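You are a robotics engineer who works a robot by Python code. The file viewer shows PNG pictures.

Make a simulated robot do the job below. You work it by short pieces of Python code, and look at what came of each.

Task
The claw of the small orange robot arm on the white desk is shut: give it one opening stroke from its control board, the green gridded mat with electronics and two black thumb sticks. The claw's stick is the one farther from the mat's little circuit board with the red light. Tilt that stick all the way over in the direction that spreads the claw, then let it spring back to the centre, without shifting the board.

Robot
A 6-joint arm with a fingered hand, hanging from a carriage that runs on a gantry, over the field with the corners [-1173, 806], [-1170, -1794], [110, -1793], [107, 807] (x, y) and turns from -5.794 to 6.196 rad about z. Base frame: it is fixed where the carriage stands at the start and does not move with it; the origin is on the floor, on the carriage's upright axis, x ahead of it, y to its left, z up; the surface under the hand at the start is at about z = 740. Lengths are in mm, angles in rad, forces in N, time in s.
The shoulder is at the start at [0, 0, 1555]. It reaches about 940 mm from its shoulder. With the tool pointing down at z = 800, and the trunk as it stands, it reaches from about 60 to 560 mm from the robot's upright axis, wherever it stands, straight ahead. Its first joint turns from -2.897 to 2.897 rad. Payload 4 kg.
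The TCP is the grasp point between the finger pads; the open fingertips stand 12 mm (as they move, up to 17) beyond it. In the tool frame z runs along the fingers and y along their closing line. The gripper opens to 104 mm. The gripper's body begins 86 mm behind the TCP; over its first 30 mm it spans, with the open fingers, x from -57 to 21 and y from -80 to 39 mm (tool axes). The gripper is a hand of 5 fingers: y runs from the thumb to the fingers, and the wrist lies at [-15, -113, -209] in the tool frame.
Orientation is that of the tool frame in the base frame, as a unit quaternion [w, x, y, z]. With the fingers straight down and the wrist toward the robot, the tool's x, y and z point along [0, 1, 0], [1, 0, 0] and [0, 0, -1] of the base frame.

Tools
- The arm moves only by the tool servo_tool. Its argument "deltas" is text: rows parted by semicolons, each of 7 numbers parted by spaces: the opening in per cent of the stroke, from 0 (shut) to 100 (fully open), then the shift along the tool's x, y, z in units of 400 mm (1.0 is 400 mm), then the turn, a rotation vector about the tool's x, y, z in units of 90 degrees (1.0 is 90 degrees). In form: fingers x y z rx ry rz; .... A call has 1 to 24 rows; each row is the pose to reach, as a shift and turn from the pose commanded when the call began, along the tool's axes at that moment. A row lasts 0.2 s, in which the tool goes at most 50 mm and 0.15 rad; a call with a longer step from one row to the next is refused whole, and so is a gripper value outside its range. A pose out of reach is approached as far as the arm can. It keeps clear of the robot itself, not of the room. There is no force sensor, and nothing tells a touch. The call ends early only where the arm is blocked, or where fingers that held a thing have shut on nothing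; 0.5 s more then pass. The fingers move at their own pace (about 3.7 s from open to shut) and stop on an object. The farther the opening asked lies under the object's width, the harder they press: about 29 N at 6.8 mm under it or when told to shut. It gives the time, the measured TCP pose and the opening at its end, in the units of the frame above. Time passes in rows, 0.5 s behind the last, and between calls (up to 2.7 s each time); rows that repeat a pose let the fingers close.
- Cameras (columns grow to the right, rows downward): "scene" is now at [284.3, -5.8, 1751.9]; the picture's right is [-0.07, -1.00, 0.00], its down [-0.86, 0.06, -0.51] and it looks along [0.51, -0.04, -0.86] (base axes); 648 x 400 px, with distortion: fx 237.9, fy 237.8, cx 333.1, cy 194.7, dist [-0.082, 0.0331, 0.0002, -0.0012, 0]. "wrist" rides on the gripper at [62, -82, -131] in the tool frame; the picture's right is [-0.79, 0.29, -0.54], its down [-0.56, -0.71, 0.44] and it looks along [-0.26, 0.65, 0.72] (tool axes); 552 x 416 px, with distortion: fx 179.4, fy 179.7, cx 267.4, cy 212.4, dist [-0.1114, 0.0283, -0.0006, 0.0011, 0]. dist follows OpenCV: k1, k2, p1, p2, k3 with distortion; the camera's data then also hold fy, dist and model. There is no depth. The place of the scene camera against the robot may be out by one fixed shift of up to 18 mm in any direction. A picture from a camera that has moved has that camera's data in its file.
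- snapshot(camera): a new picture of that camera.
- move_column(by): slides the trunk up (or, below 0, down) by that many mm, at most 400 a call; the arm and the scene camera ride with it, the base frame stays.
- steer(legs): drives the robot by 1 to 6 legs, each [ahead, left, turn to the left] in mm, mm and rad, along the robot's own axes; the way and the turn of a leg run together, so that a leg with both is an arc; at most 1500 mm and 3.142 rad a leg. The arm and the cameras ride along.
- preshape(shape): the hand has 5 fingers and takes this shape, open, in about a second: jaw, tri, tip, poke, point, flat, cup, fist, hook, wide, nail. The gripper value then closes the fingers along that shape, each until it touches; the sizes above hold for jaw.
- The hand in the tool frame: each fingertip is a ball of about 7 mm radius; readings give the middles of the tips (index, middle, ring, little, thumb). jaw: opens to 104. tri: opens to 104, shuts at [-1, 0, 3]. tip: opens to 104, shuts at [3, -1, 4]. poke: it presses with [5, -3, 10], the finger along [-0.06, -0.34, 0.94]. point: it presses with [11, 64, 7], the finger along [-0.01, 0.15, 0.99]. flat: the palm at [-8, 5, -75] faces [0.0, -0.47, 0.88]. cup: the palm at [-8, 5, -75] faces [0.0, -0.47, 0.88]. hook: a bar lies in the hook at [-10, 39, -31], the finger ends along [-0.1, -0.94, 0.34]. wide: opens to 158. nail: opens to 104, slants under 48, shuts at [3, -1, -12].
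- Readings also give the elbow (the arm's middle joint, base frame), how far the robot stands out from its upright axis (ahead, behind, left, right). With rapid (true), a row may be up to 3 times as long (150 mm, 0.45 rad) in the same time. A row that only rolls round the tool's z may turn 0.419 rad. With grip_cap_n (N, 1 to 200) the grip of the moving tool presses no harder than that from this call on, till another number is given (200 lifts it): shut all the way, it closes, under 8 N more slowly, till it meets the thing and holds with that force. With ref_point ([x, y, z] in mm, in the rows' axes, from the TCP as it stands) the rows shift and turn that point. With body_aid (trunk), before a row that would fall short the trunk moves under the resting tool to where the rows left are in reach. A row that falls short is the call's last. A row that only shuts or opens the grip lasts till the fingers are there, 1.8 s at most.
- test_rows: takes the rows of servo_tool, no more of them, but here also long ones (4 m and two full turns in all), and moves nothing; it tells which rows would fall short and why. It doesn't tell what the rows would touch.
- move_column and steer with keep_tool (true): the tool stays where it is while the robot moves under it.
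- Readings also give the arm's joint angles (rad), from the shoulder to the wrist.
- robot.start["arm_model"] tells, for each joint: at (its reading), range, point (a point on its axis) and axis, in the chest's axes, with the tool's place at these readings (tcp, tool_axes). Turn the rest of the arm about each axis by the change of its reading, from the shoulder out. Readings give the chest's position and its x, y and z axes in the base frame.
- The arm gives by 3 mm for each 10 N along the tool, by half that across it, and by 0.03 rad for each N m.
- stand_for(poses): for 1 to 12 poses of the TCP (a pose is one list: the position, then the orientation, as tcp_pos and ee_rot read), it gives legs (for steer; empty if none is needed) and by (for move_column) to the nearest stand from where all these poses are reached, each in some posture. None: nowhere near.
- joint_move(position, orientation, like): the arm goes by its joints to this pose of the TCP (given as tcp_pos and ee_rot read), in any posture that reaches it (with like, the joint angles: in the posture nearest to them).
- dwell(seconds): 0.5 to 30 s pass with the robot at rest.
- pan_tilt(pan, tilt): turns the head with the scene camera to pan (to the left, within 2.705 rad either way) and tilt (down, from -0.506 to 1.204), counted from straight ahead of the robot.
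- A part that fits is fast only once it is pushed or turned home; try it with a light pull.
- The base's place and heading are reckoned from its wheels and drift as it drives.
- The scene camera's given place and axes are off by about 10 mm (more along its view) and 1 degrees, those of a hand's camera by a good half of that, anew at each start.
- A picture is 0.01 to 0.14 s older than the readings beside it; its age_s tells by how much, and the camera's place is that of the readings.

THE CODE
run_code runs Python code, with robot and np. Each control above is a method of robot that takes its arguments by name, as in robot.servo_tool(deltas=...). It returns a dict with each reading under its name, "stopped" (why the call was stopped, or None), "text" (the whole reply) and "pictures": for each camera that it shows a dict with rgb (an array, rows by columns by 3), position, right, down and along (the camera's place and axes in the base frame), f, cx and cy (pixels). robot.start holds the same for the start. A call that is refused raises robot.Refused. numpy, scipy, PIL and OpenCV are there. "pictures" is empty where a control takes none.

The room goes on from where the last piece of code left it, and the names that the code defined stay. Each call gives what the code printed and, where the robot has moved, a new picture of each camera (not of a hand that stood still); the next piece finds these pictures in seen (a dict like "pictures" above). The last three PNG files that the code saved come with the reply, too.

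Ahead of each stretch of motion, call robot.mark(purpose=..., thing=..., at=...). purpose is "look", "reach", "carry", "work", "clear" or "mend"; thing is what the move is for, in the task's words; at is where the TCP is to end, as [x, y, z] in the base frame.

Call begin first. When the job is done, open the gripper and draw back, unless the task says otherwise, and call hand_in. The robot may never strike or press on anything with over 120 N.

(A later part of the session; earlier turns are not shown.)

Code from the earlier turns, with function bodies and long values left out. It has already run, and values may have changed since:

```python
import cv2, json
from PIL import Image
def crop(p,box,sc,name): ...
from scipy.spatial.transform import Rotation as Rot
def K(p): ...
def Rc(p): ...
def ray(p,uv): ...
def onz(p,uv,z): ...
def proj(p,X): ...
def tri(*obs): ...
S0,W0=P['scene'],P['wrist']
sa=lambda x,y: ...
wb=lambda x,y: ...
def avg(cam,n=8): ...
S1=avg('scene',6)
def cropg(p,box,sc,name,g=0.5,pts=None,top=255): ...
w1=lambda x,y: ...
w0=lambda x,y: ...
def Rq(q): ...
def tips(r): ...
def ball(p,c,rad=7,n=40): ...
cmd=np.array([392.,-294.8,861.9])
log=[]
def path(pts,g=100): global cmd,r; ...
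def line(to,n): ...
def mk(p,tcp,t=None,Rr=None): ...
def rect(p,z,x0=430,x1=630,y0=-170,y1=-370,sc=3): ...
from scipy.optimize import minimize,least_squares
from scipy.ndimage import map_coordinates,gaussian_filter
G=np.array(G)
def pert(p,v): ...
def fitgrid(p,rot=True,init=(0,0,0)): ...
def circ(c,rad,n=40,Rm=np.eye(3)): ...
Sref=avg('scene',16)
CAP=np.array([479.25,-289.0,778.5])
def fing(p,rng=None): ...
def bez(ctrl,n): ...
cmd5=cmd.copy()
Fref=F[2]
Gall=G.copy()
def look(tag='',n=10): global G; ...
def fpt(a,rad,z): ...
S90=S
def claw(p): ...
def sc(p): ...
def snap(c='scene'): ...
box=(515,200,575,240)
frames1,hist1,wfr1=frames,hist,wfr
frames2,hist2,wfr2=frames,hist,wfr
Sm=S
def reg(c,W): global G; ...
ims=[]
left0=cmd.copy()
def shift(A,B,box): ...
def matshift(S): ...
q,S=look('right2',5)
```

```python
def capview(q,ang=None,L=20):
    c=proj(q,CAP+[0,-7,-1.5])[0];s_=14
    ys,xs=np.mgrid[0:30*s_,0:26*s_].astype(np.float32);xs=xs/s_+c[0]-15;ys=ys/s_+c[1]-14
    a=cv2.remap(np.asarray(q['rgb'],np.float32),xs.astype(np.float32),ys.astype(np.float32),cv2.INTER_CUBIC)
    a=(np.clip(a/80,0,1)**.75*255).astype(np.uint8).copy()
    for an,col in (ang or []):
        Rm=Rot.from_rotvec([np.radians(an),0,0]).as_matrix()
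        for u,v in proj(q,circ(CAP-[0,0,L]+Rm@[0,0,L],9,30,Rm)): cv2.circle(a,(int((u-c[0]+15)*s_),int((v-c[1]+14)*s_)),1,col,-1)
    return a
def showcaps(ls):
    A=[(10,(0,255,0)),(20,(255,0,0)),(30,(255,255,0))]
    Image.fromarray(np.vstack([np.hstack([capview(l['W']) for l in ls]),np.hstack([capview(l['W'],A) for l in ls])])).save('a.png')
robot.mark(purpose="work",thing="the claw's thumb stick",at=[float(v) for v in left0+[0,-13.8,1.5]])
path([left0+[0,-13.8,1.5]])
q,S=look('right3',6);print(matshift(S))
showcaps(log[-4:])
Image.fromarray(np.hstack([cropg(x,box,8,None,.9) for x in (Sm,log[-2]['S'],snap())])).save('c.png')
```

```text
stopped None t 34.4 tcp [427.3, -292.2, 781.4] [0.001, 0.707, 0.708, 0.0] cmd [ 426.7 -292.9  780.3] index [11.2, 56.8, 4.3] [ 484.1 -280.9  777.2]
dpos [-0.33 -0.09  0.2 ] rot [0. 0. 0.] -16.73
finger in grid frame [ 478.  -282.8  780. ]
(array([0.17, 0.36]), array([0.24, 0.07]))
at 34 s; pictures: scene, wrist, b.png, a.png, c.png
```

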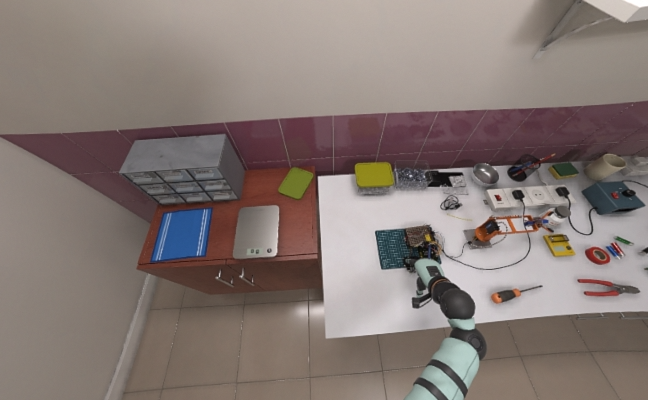

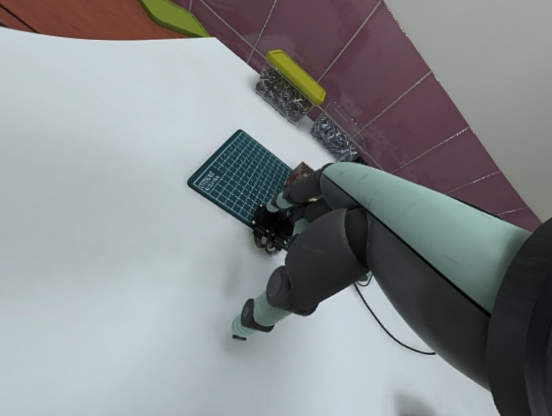

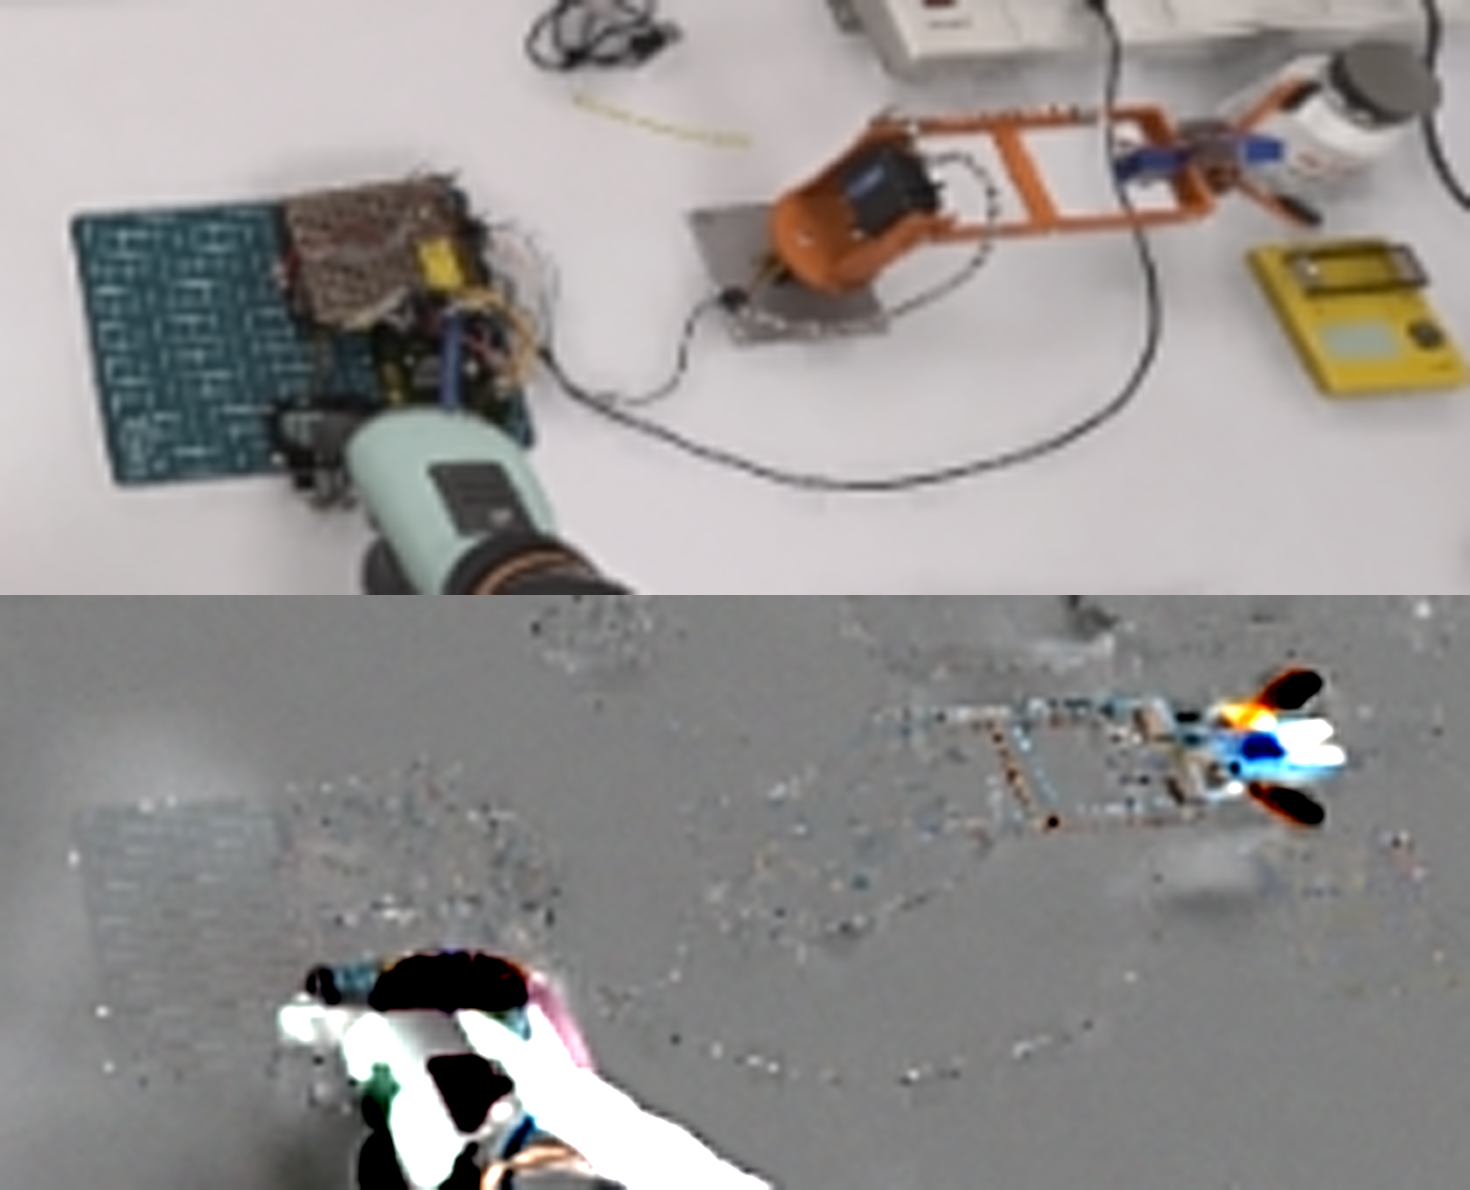

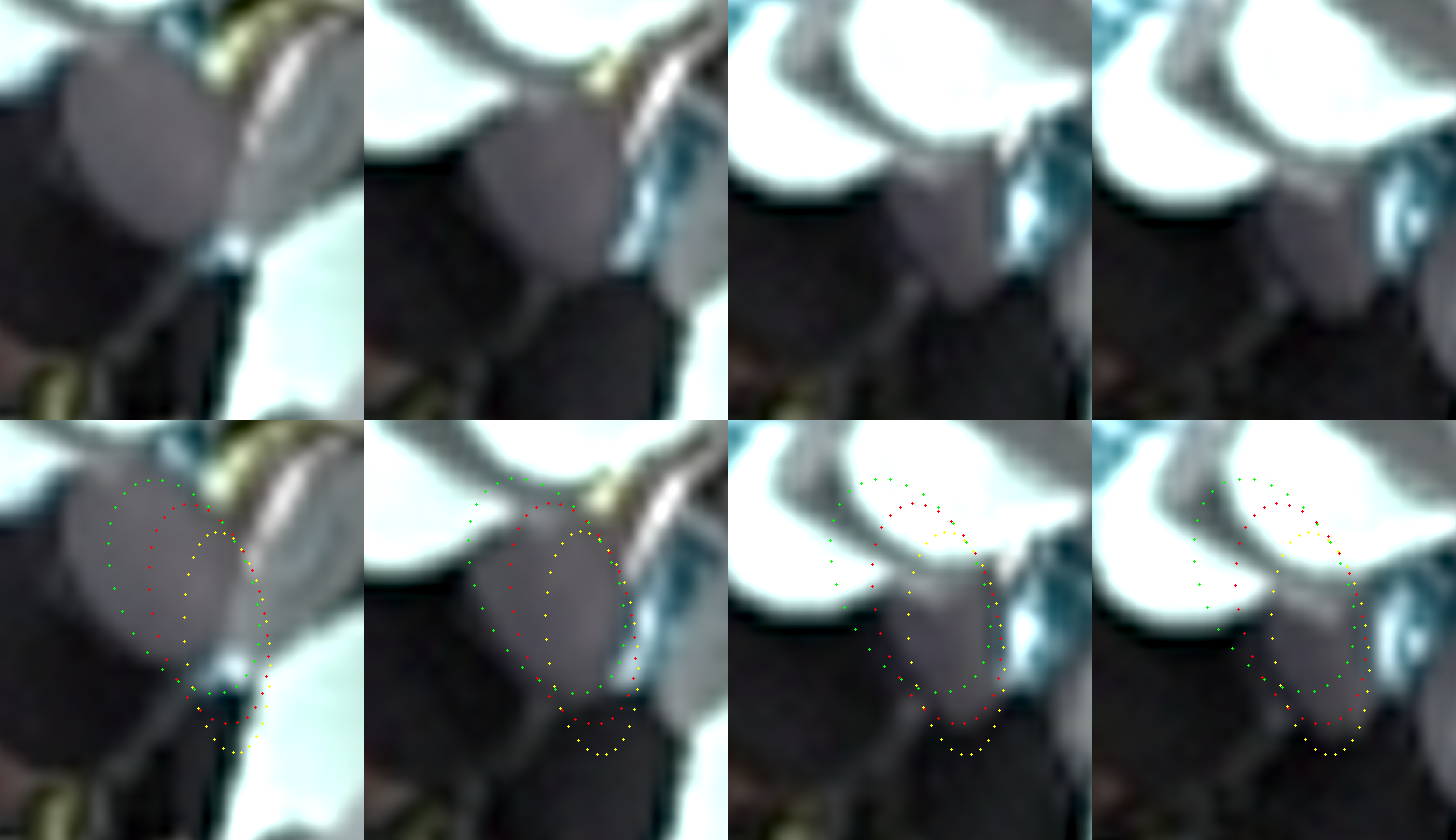

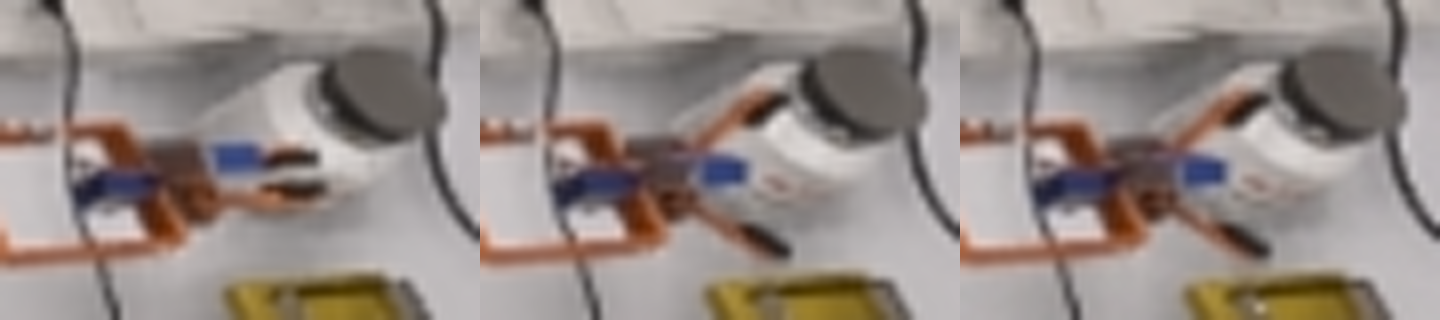

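```python
robot.mark(purpose="work",thing="the claw's thumb stick",at=[float(v) for v in left0+[0,-15.3,1.5]])
path([left0+[0,-15.3,1.5]])
q,S=look('right4',6);print(matshift(S))
showcaps(log[-4:])
for l in log[-4:]: print(l['tag'],'finger px shift',shift(log[-3]['W'],l['W'],(270,196,292,207)).round(2))
Image.fromarray(np.hstack([cropg(x,box,8,None,.9) for x in (Sm,log[-2]['S'],snap())])).save('c.png')
```

```text
stopped None t 34.8 tcp [427.2, -292.4, 781.3] [0.001, 0.707, 0.708, 0.0] cmd [ 426.7 -294.4  780.3] index [11.2, 55.9, 3.4] [ 483.1 -281.1  778. ]
dpos [-0.47  1.31  0.26] rot [0. 0. 0.] -16.97
finger in grid frame [ 477.8 -282.9  780.1]
(array([-0.04,  0.47]), array([-0.31, -0.1 ]))
right1 finger px shift [ 1.52 -4.22]
right2 finger px shift [0. 0.]
right3 finger px shift [-0.03  0.1 ]
right4 finger px shift [-0.65  1.62]
at 35 s; pictures: scene, wrist, b.png, a.png, c.png
```

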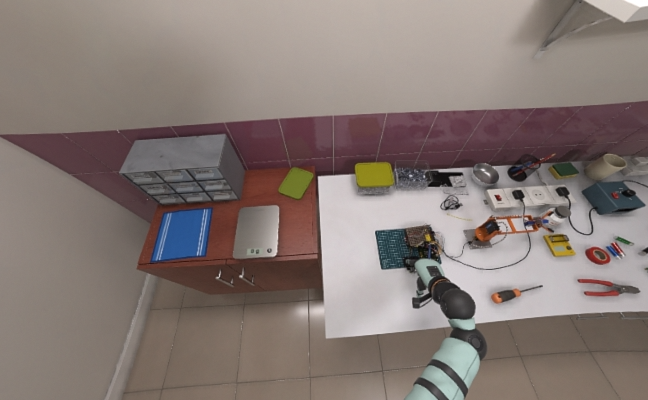

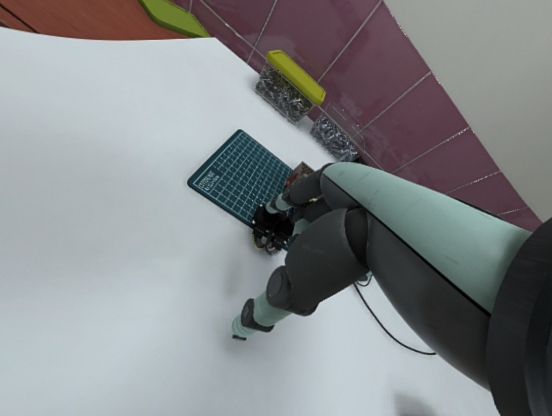

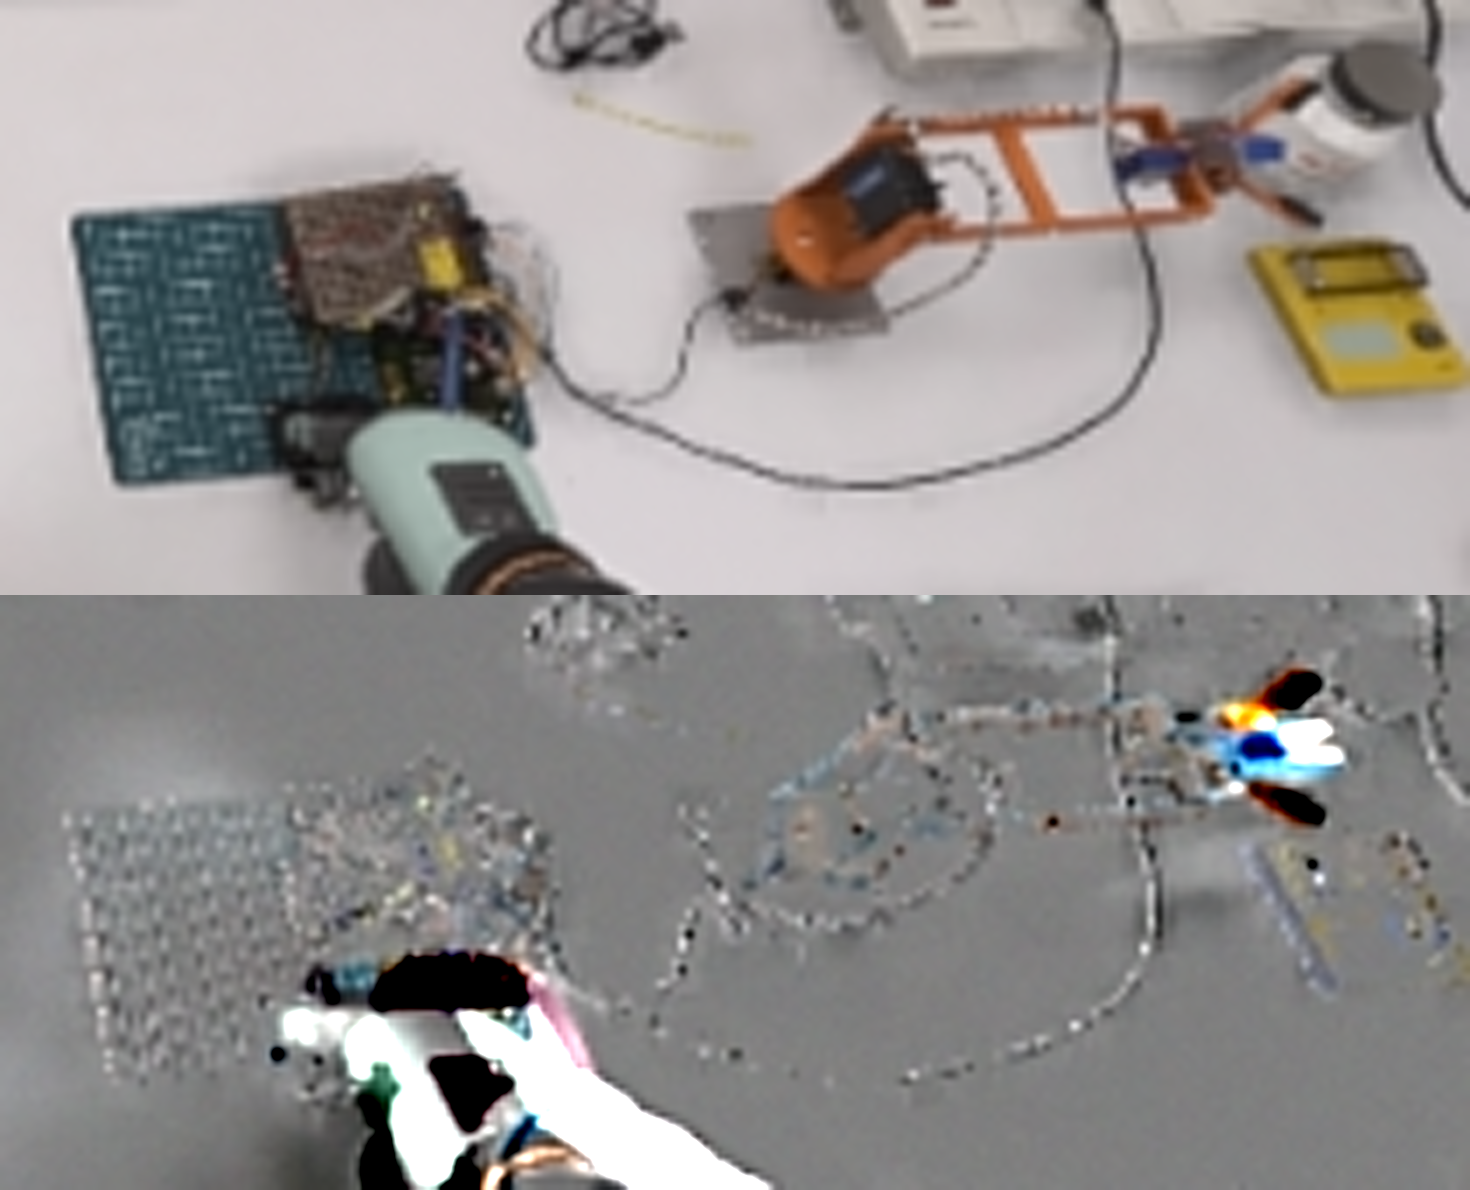

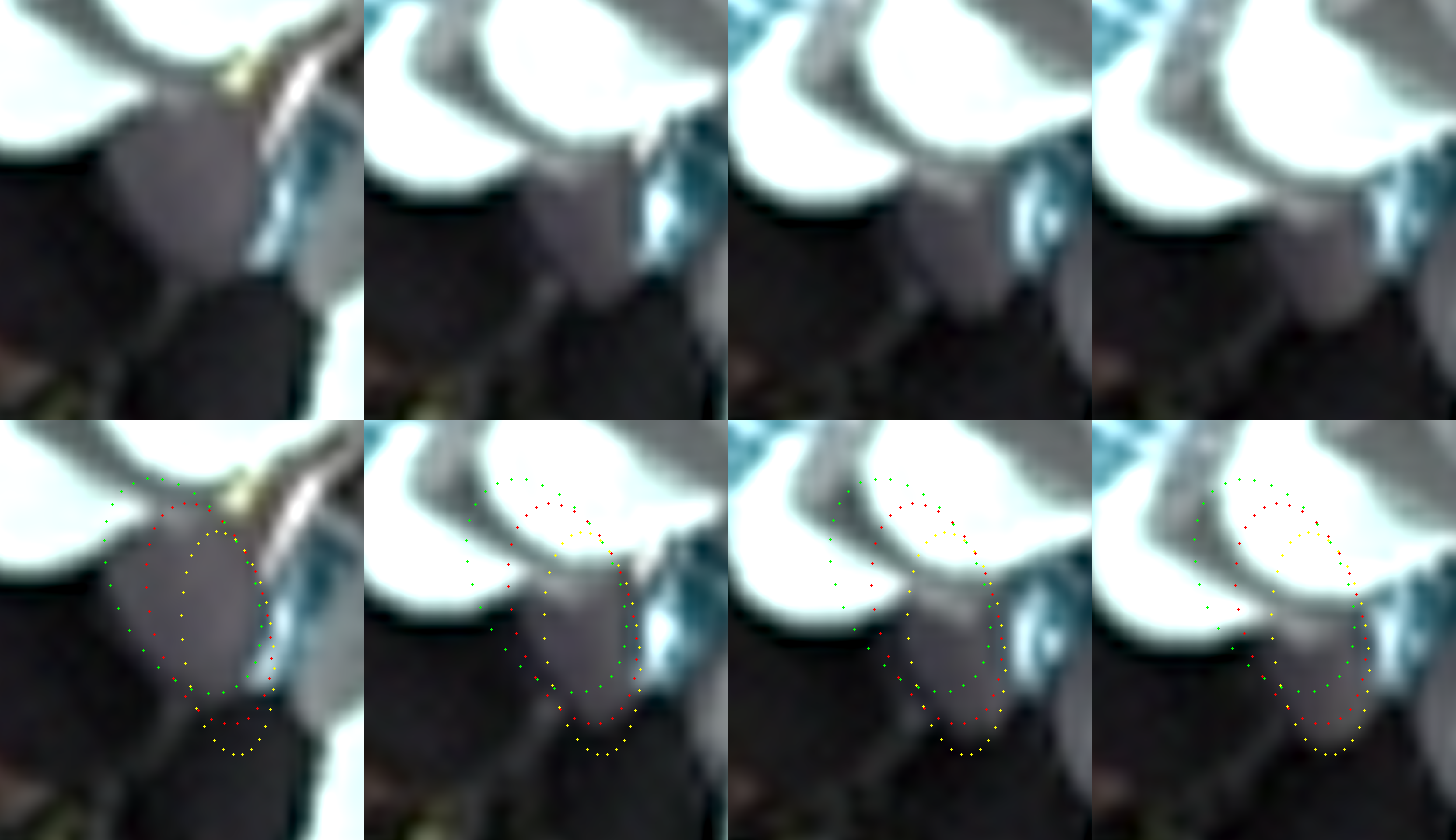

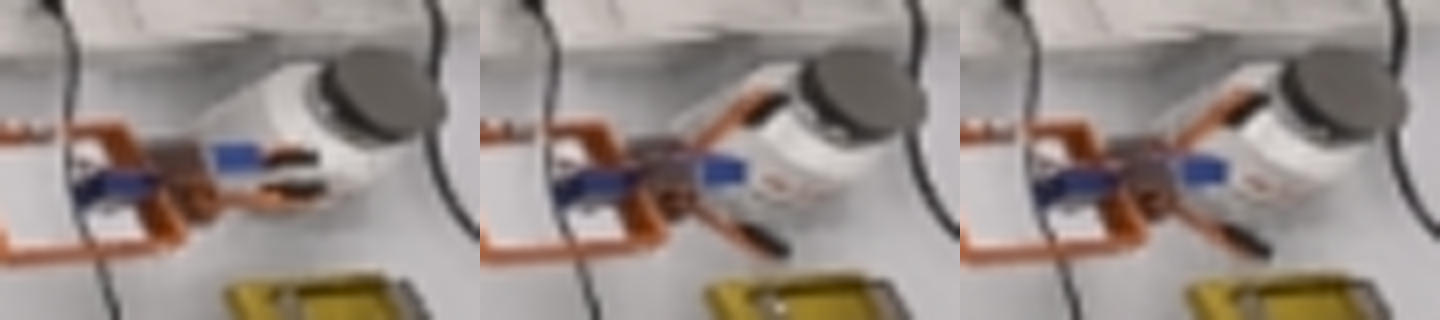

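```python
robot.mark(purpose="work",thing="the claw's thumb stick",at=[float(v) for v in left0+[.5,-16.7,1.5]])
path([left0+[.5,-16.7,1.5]])
q,S=look('right5',6);print(matshift(S))
showcaps(log[-4:])
for l in log[-4:]: print(l['tag'],'finger px shift',shift(log[-4]['W'],l['W'],(270,196,292,207)).round(2),'bg',shift(log[-4]['W'],l['W'],(250,45,360,150)).round(2),'mat',shift(log[-4]['W'],l['W'],(182,125,255,205)).round(2))
Image.fromarray(np.hstack([cropg(x,box,8,None,.9) for x in (Sm,log[-2]['S'],snap())])).save('c.png')
```

```text
stopped None t 35.7 tcp [426.7, -294.6, 780.6] [0.001, 0.707, 0.708, 0.0] cmd [ 427.2 -295.8  780.3] index [11.0, 60.2, 1.8] [ 486.9 -283.5  778.9]
dpos [0.15 1.96 0.08] rot [0. 0. 0.] -15.8
finger in grid frame [ 478.9 -283.7  779.9]
(array([1.06, 0.82]), array([ 0.45, -0.42]))
right2 finger px shift [0. 0.] bg [0. 0.] mat [0. 0.]
right3 finger px shift [-0.03  0.1 ] bg [-0.5  -0.32] mat [-1.17 -0.77]
right4 finger px shift [-0.65  1.62] bg [-0.47 -0.25] mat [-1.19 -0.85]
right5 finger px shift [ 0.19 -1.46] bg [-1.   -0.62] mat [-2.13 -0.66]
at 36 s; pictures: scene, wrist, b.png, a.png, c.png
```

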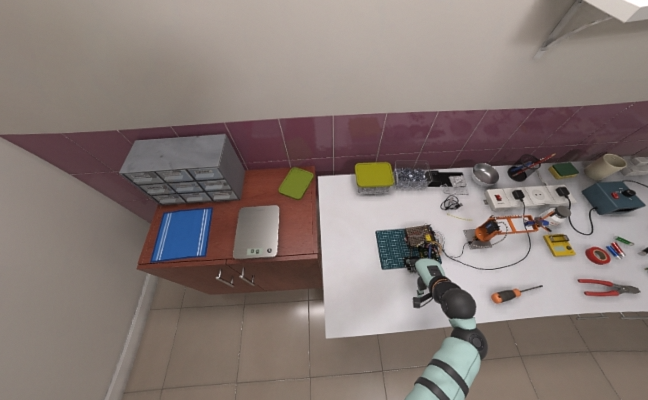

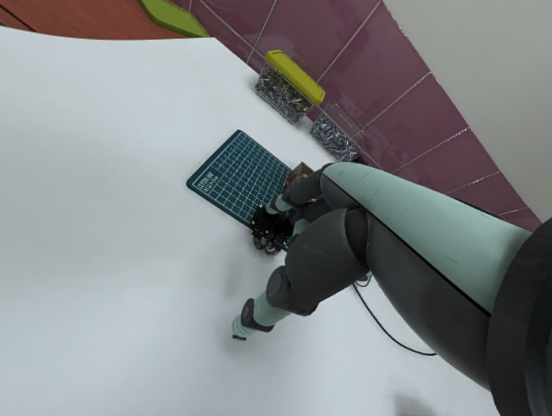

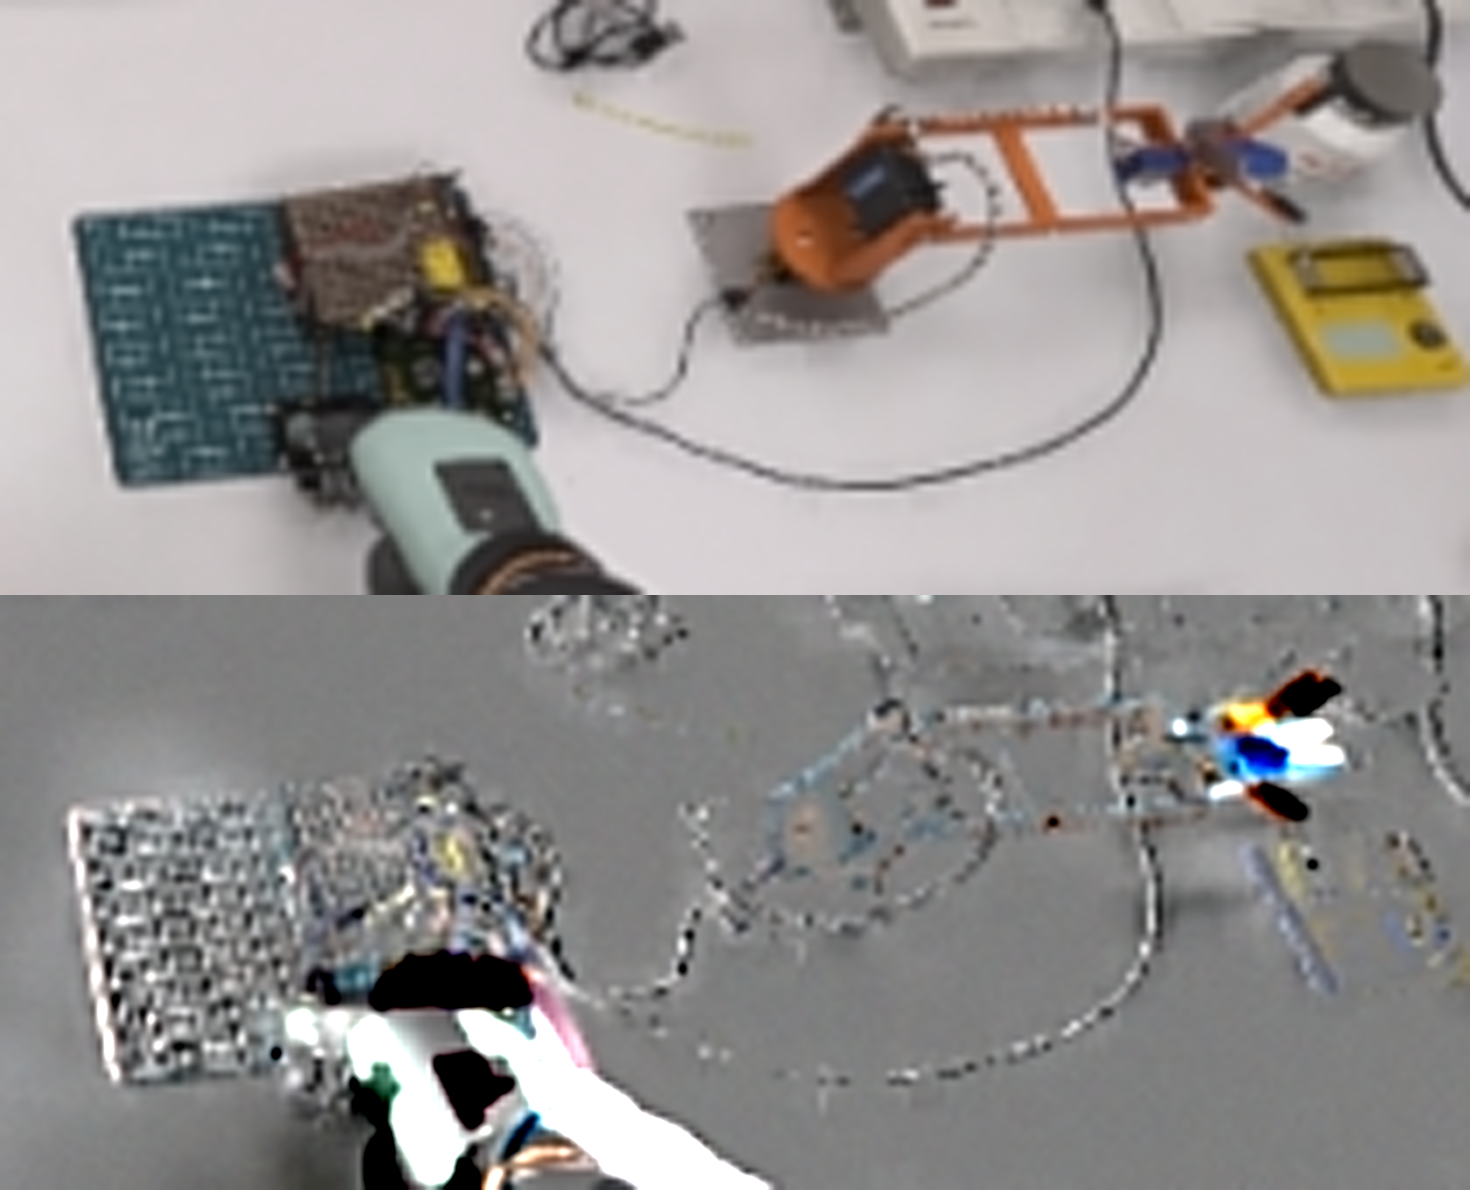

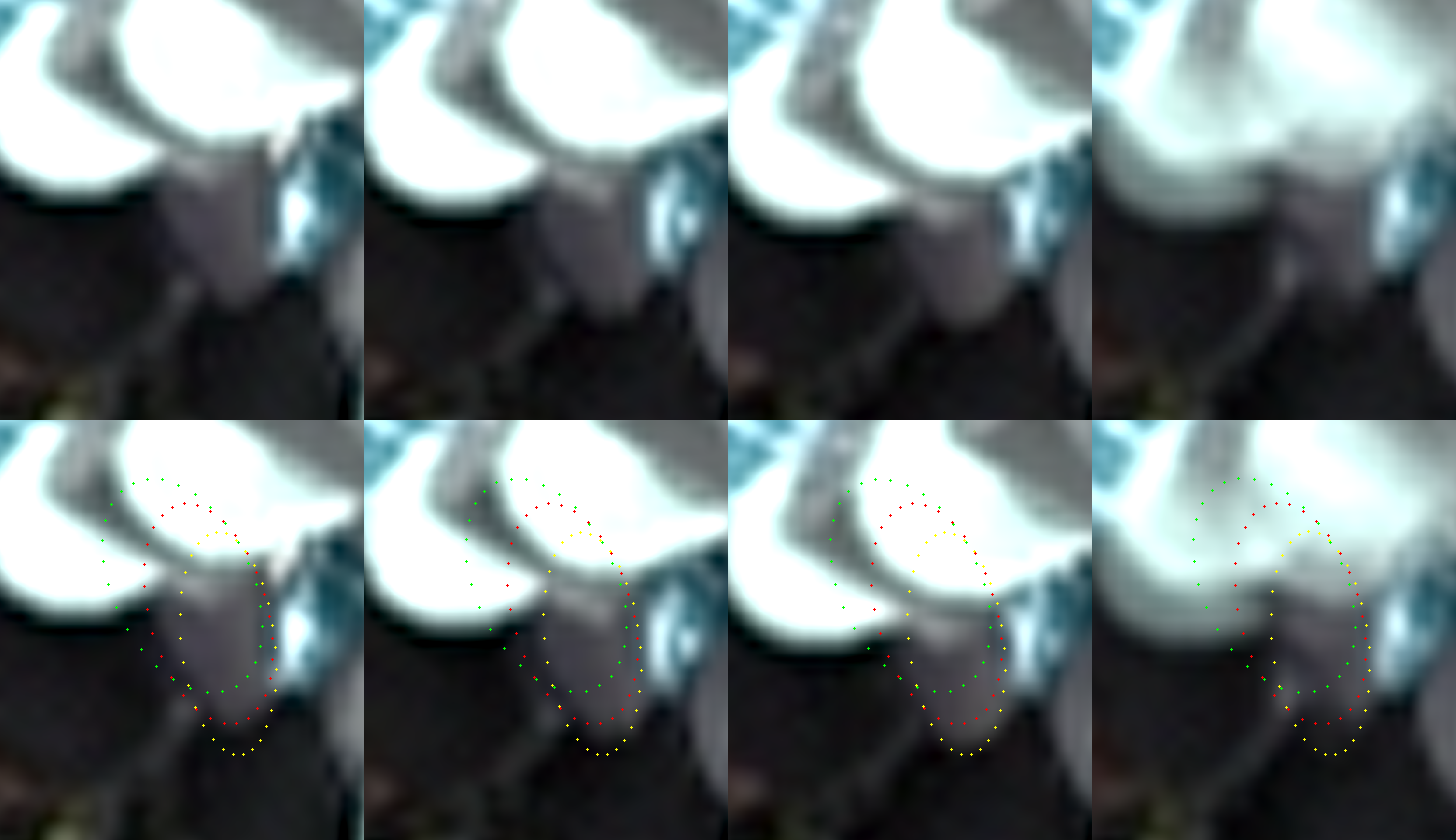

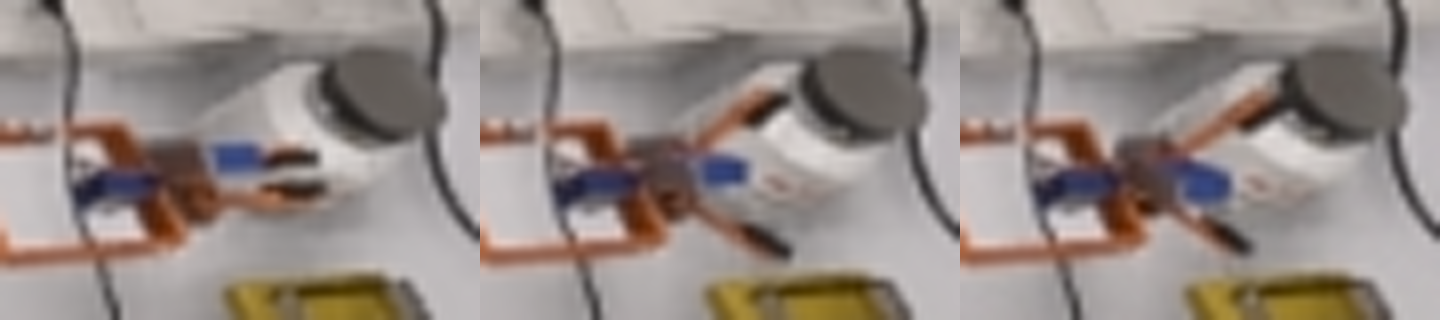

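```python
robot.mark(purpose="clear",thing="the claw's thumb stick",at=[float(v) for v in left0+[0,1,0]])
path([left0+[0,-9,.5],left0+[0,1,0]])
q,S=look('released',8);print(matshift(S))
Image.fromarray(np.vstack([np.hstack([cropg(x,box,8,None,.9) for x in row]) for row in ((S90,log[4]['S'],Sref),(Sm,log[-3]['S'],S))])).save('c.png')
```

```text
stopped None t 37.2 tcp [427.4, -278.3, 778.9] [0.001, 0.708, 0.706, -0.001] cmd [ 426.7 -278.1  778.8] index [11.2, 54.7, 4.5] [ 482.1 -267.3  774.4]
dpos [ 0.89  0.53 -0.6 ] rot [0. 0. 0.] -16.35
finger in grid frame [ 479.2 -267.4  777.7]
(array([1.15, 1.05]), array([ 0.57, -0.16]))
at 37 s; pictures: scene, wrist, a.png, b.png, c.png
```

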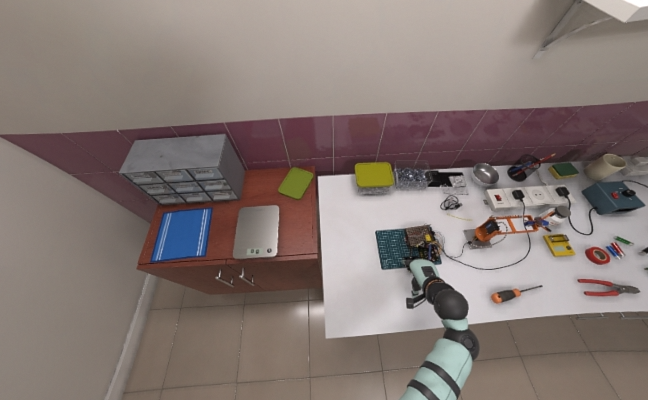

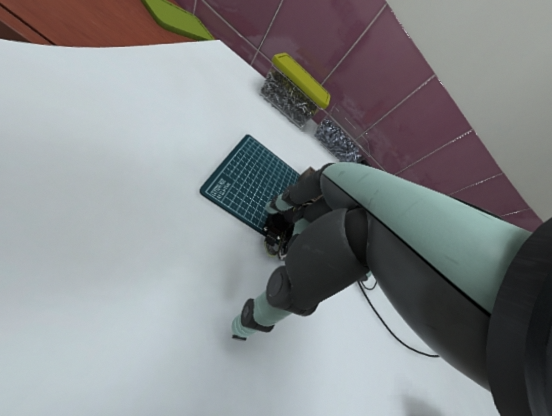

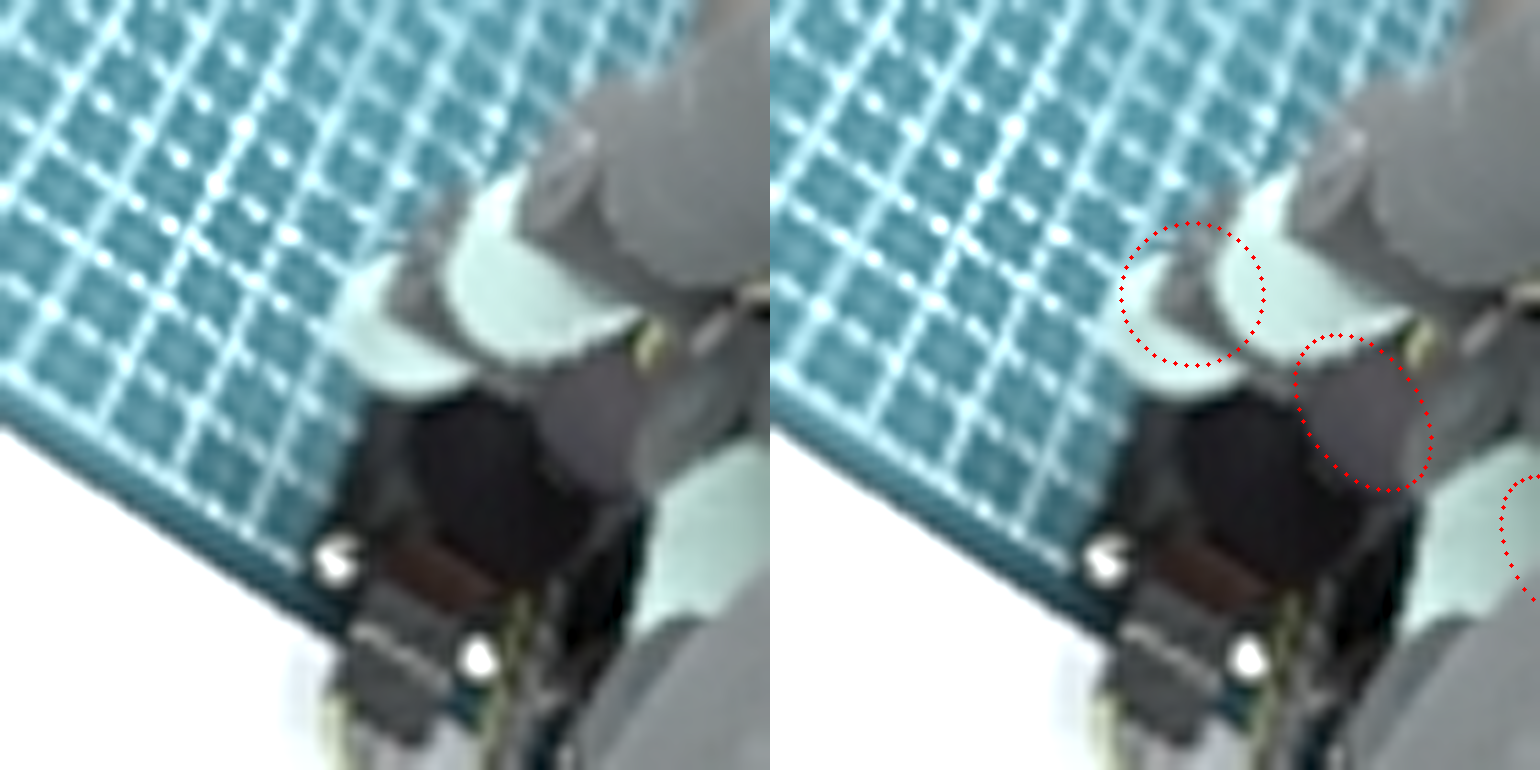

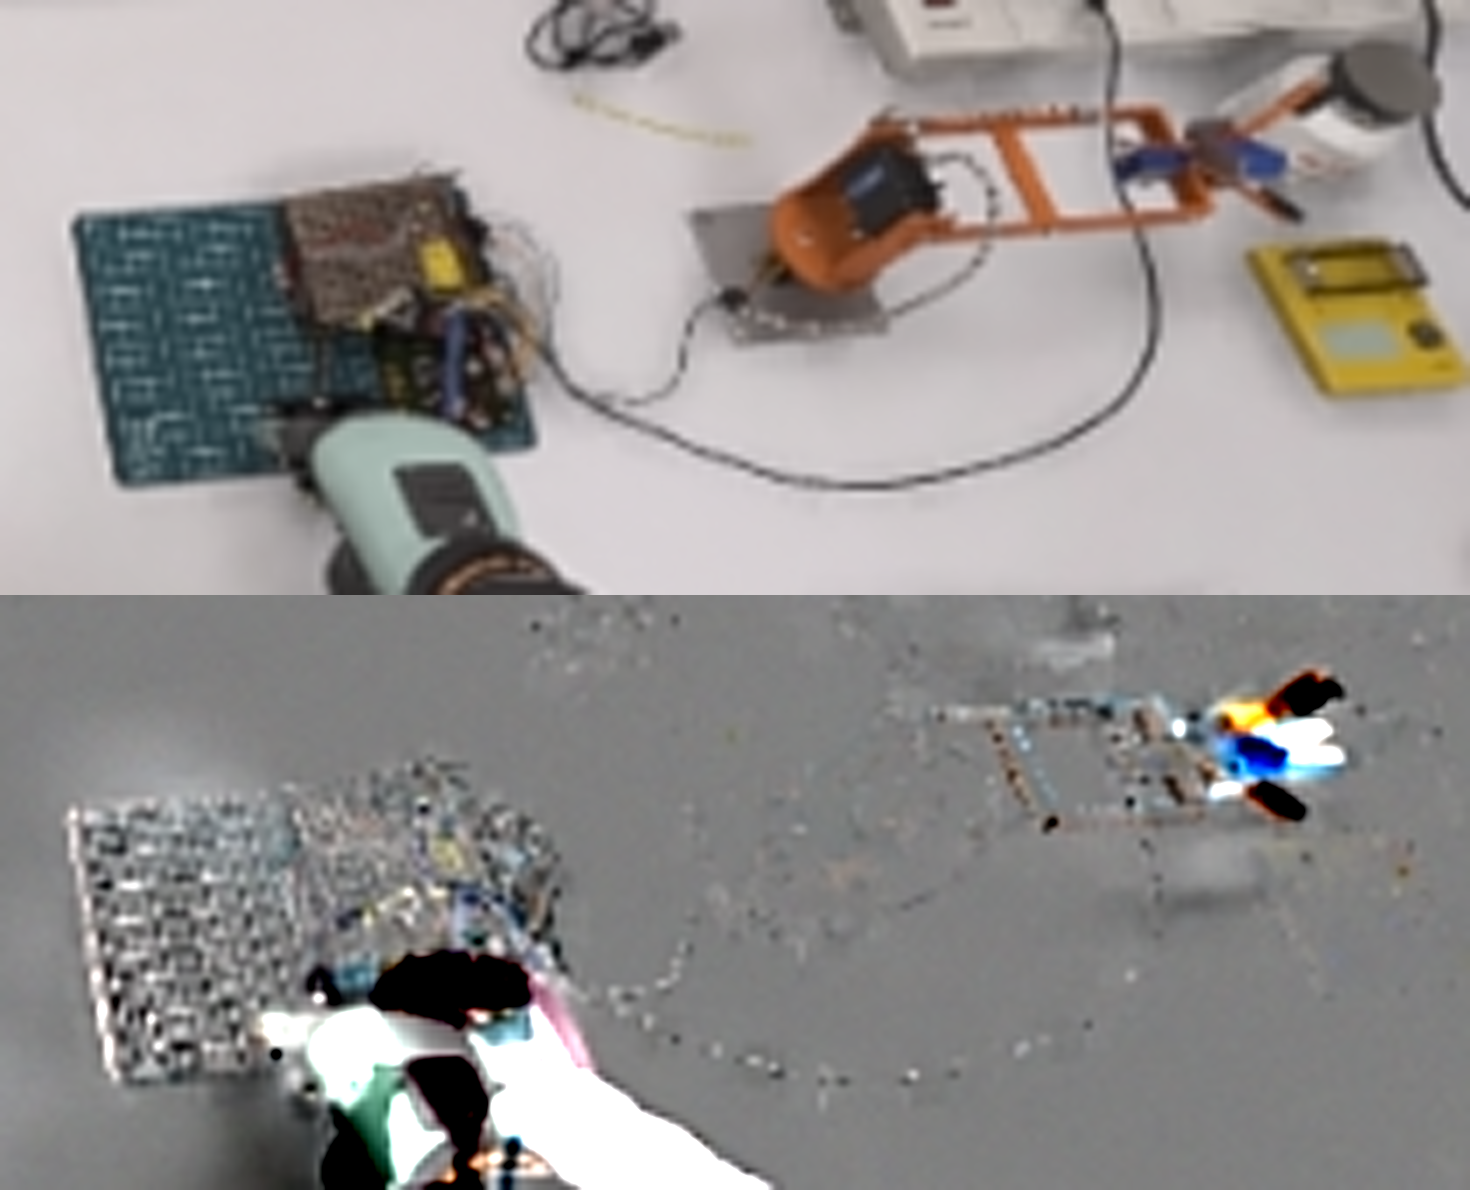

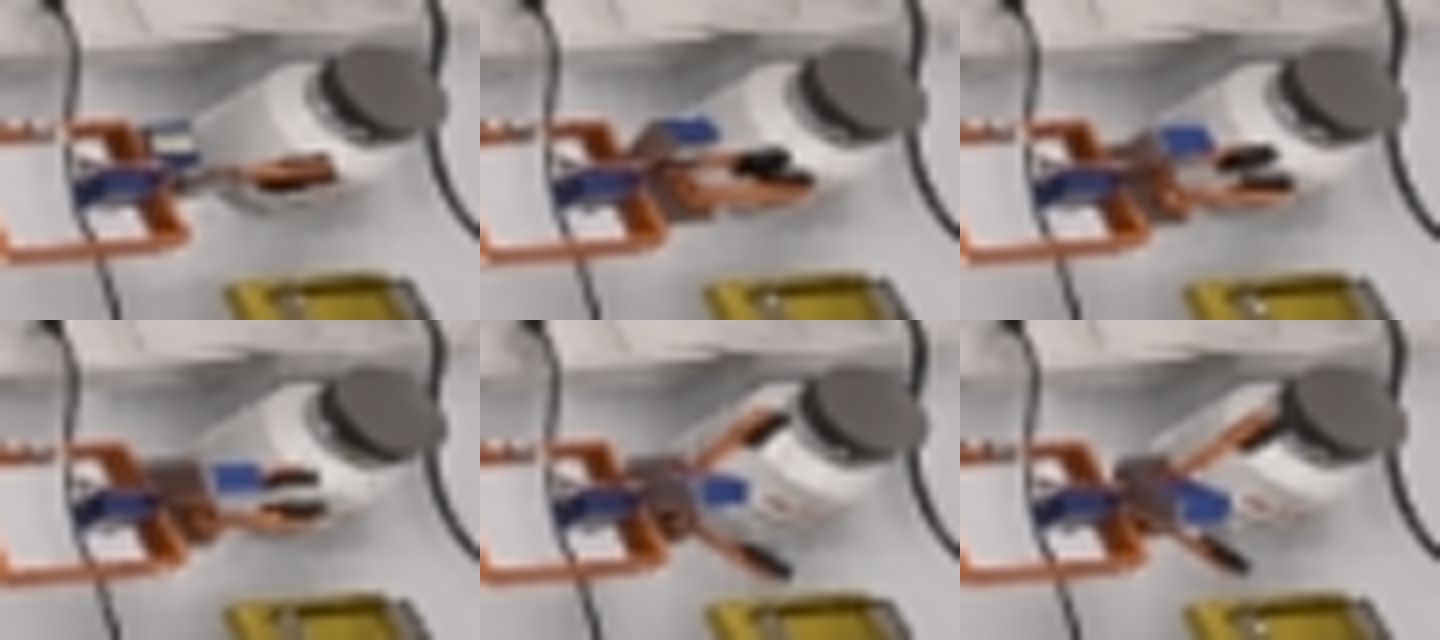

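```python
s1=lambda x,y:(360+x/6-.5,180+y/6-.5)
print('bottle cap',tri((S0,sa(1085,232)),(S1,s1(1218,188))),'claw tip',tri((S0,sa(1040,300)),(S1,s1(1180,258))),'servo',tri((S0,sa(967,273)),(S1,s1(1098,224))))
YS=tri((S0,sa(967,273)),(S1,s1(1098,224)))[0][1]
def blue(p):
    a=np.asarray(p['rgb'],float)[210:232,537:552];w=np.clip(a[...,2]-a[...,0]-25,0,None)
    ys,xs=np.mgrid[210:232,537:552];return np.array([(w*xs).sum(),(w*ys).sum()])/max(w.sum(),1e-6)
def ony(uv,y):
    o,dd=ray(Sref,tuple(uv));return (o+dd*(y-o[1])/dd[1])[[0,2]]
Q=np.array([ony(blue(x),YS) for x in (log[4]['S'],Sref,Sm,log[-3]['S'],S)]+[ony((515+172/8-.5,200+142/8-.5),YS),ony((515+262/11-.5,200+187/11-.5),YS)])
o=least_squares(lambda v:np.linalg.norm(Q-v[:2],axis=1)-v[2],[Q[1,0]-5,Q[1,1]-20,20]).x
print(Q.round(1),o)
def roll(p):
    f=lambda p:np.degrees(np.arctan2(*(ony(blue(p),YS)-o[:2])));return round(float(f(p)-f(Sref)),1)
print(np.degrees(np.arctan2(*(Q-o[:2]).T)).round(),[(l['tag'],roll(l['S'])) for l in log[4:]],roll(S1),roll(log[0]['S']))
print([roll(f) for f in frames1[54::3]],[roll(f) for f in frames2])
```

```text
bottle cap (array([ 609.2, -902. ,  815.6]), [0.2, 0.2]) claw tip (array([ 550.4, -807.5,  854. ]), [0.1, 0.1]) servo (array([ 565. , -742.1,  880.1]), [0.1, 0.1])
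[[570.6 877.6]
 [564.5 880.8]
 [555.5 880.4]
 [549.  880.2]
 [544.5 877. ]
 [574.5 856.3]
 [572.7 866.1]] [556.84756694 863.56359275  18.19030317]
[ 44.  24.  -5. -25. -43. 112.  81.] [('mended', 20.5), ('mended2', -28.0), ('left2', -28.6), ('right1', -28.7), ('right2', -49.3), ('right3', -49.6), ('right4', -49.1), ('right5', -64.8), ('released', -66.6)] -0.4 -1.5
[46.5, 41.0, 37.5, 33.5, 29.3, 29.6, 29.6, 29.8, 29.9, 29.7, 24.4, 24.2, 22.6, 23.1] [18.3, 16.9, 14.6, 15.0, 12.2]
at 37 s; pictures: none, as the robot has not moved
```

```python
TIPUV=(271.8,207.0)
OFF=fing(q)-cmd;print(OFF)
yy=fpt(0,0,777.5)[1]-.3
pts=[fpt(a,rr,z) for a,rr,z in ((1.45,22.5,777.5),(1.0,23,778),(.5,23,778.5))]+[np.array([449.5,yy,781]),np.array([445,yy,781]),np.array([441.0,yy,781])]
print(np.round(pts,1))
robot.mark(purpose="mend",thing="the claw's thumb stick (roll the small arm's wrist back)",at=[float(v) for v in pts[-1]])
path(pts)
hist=[];frames=[];since=0;done=False;wp=snap('wrist');xx=441.
for it in range(120):
    p=snap();v=roll(p);hist.append(v);frames.append(p);since+=1
    k=min(6,len(hist)-1)
    pred=v+(6/k*(v-hist[-1-k]) if k>=2 else 0)
    if pred>=-2 or v>-6: done=True;break
    if since>=10 and v-hist[-10]<2:
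        if xx<=438 or v>-12: break
        xx-=1;path([np.array([xx,yy,781])]);since=0
path([np.array([451,yy,782])])
print(done,xx,hist)
q,S=look('level',8);print(matshift(S),roll(S))
Image.fromarray(np.hstack([cropg(x,box,8,None,.9) for x in (Sref,log[-2]['S'],S)])).save('c.png')
```

```text
[50.21112919  9.94777353 -3.14261587]
[[ 431.8 -276.6  780.6]
 [ 441.5 -279.6  781.1]
 [ 449.2 -287.9  781.6]
 [ 449.5 -299.2  781. ]
 [ 445.  -299.2  781. ]
 [ 441.  -299.2  781. ]]
stopped None t 38.9 tcp [442.0, -299.1, 782.3] [0.001, 0.707, 0.707, -0.001] cmd [ 441.  -299.2  781. ] index [10.7, 57.5, 3.5] [ 499.5 -288.4  778.8]
stopped None t 41.1 tcp [451.4, -299.7, 781.6] [0.0, 0.707, 0.707, -0.001] cmd [ 451.  -299.2  782. ] index [10.1, 47.3, 5.8] [ 498.7 -289.6  775.7]
True 441.0 [-65.5, -64.5, -64.3, -63.3, -61.6, -60.8, -58.8, -55.4, -54.2, -50.7, -50.3, -48.2, -45.9, -42.6, -40.6, -39.4, -36.2, -32.6, -28.5, -22.3]
dpos [-0.96  0.49  0.48] rot [0. 0. 0.] -5.64
finger in grid frame [ 499.4 -289.3  779.9]
(array([1.49, 3.88]), array([0.58, 2.05])) 22.2
at 41 s; pictures: scene, wrist, a.png, b.png, c.png
```

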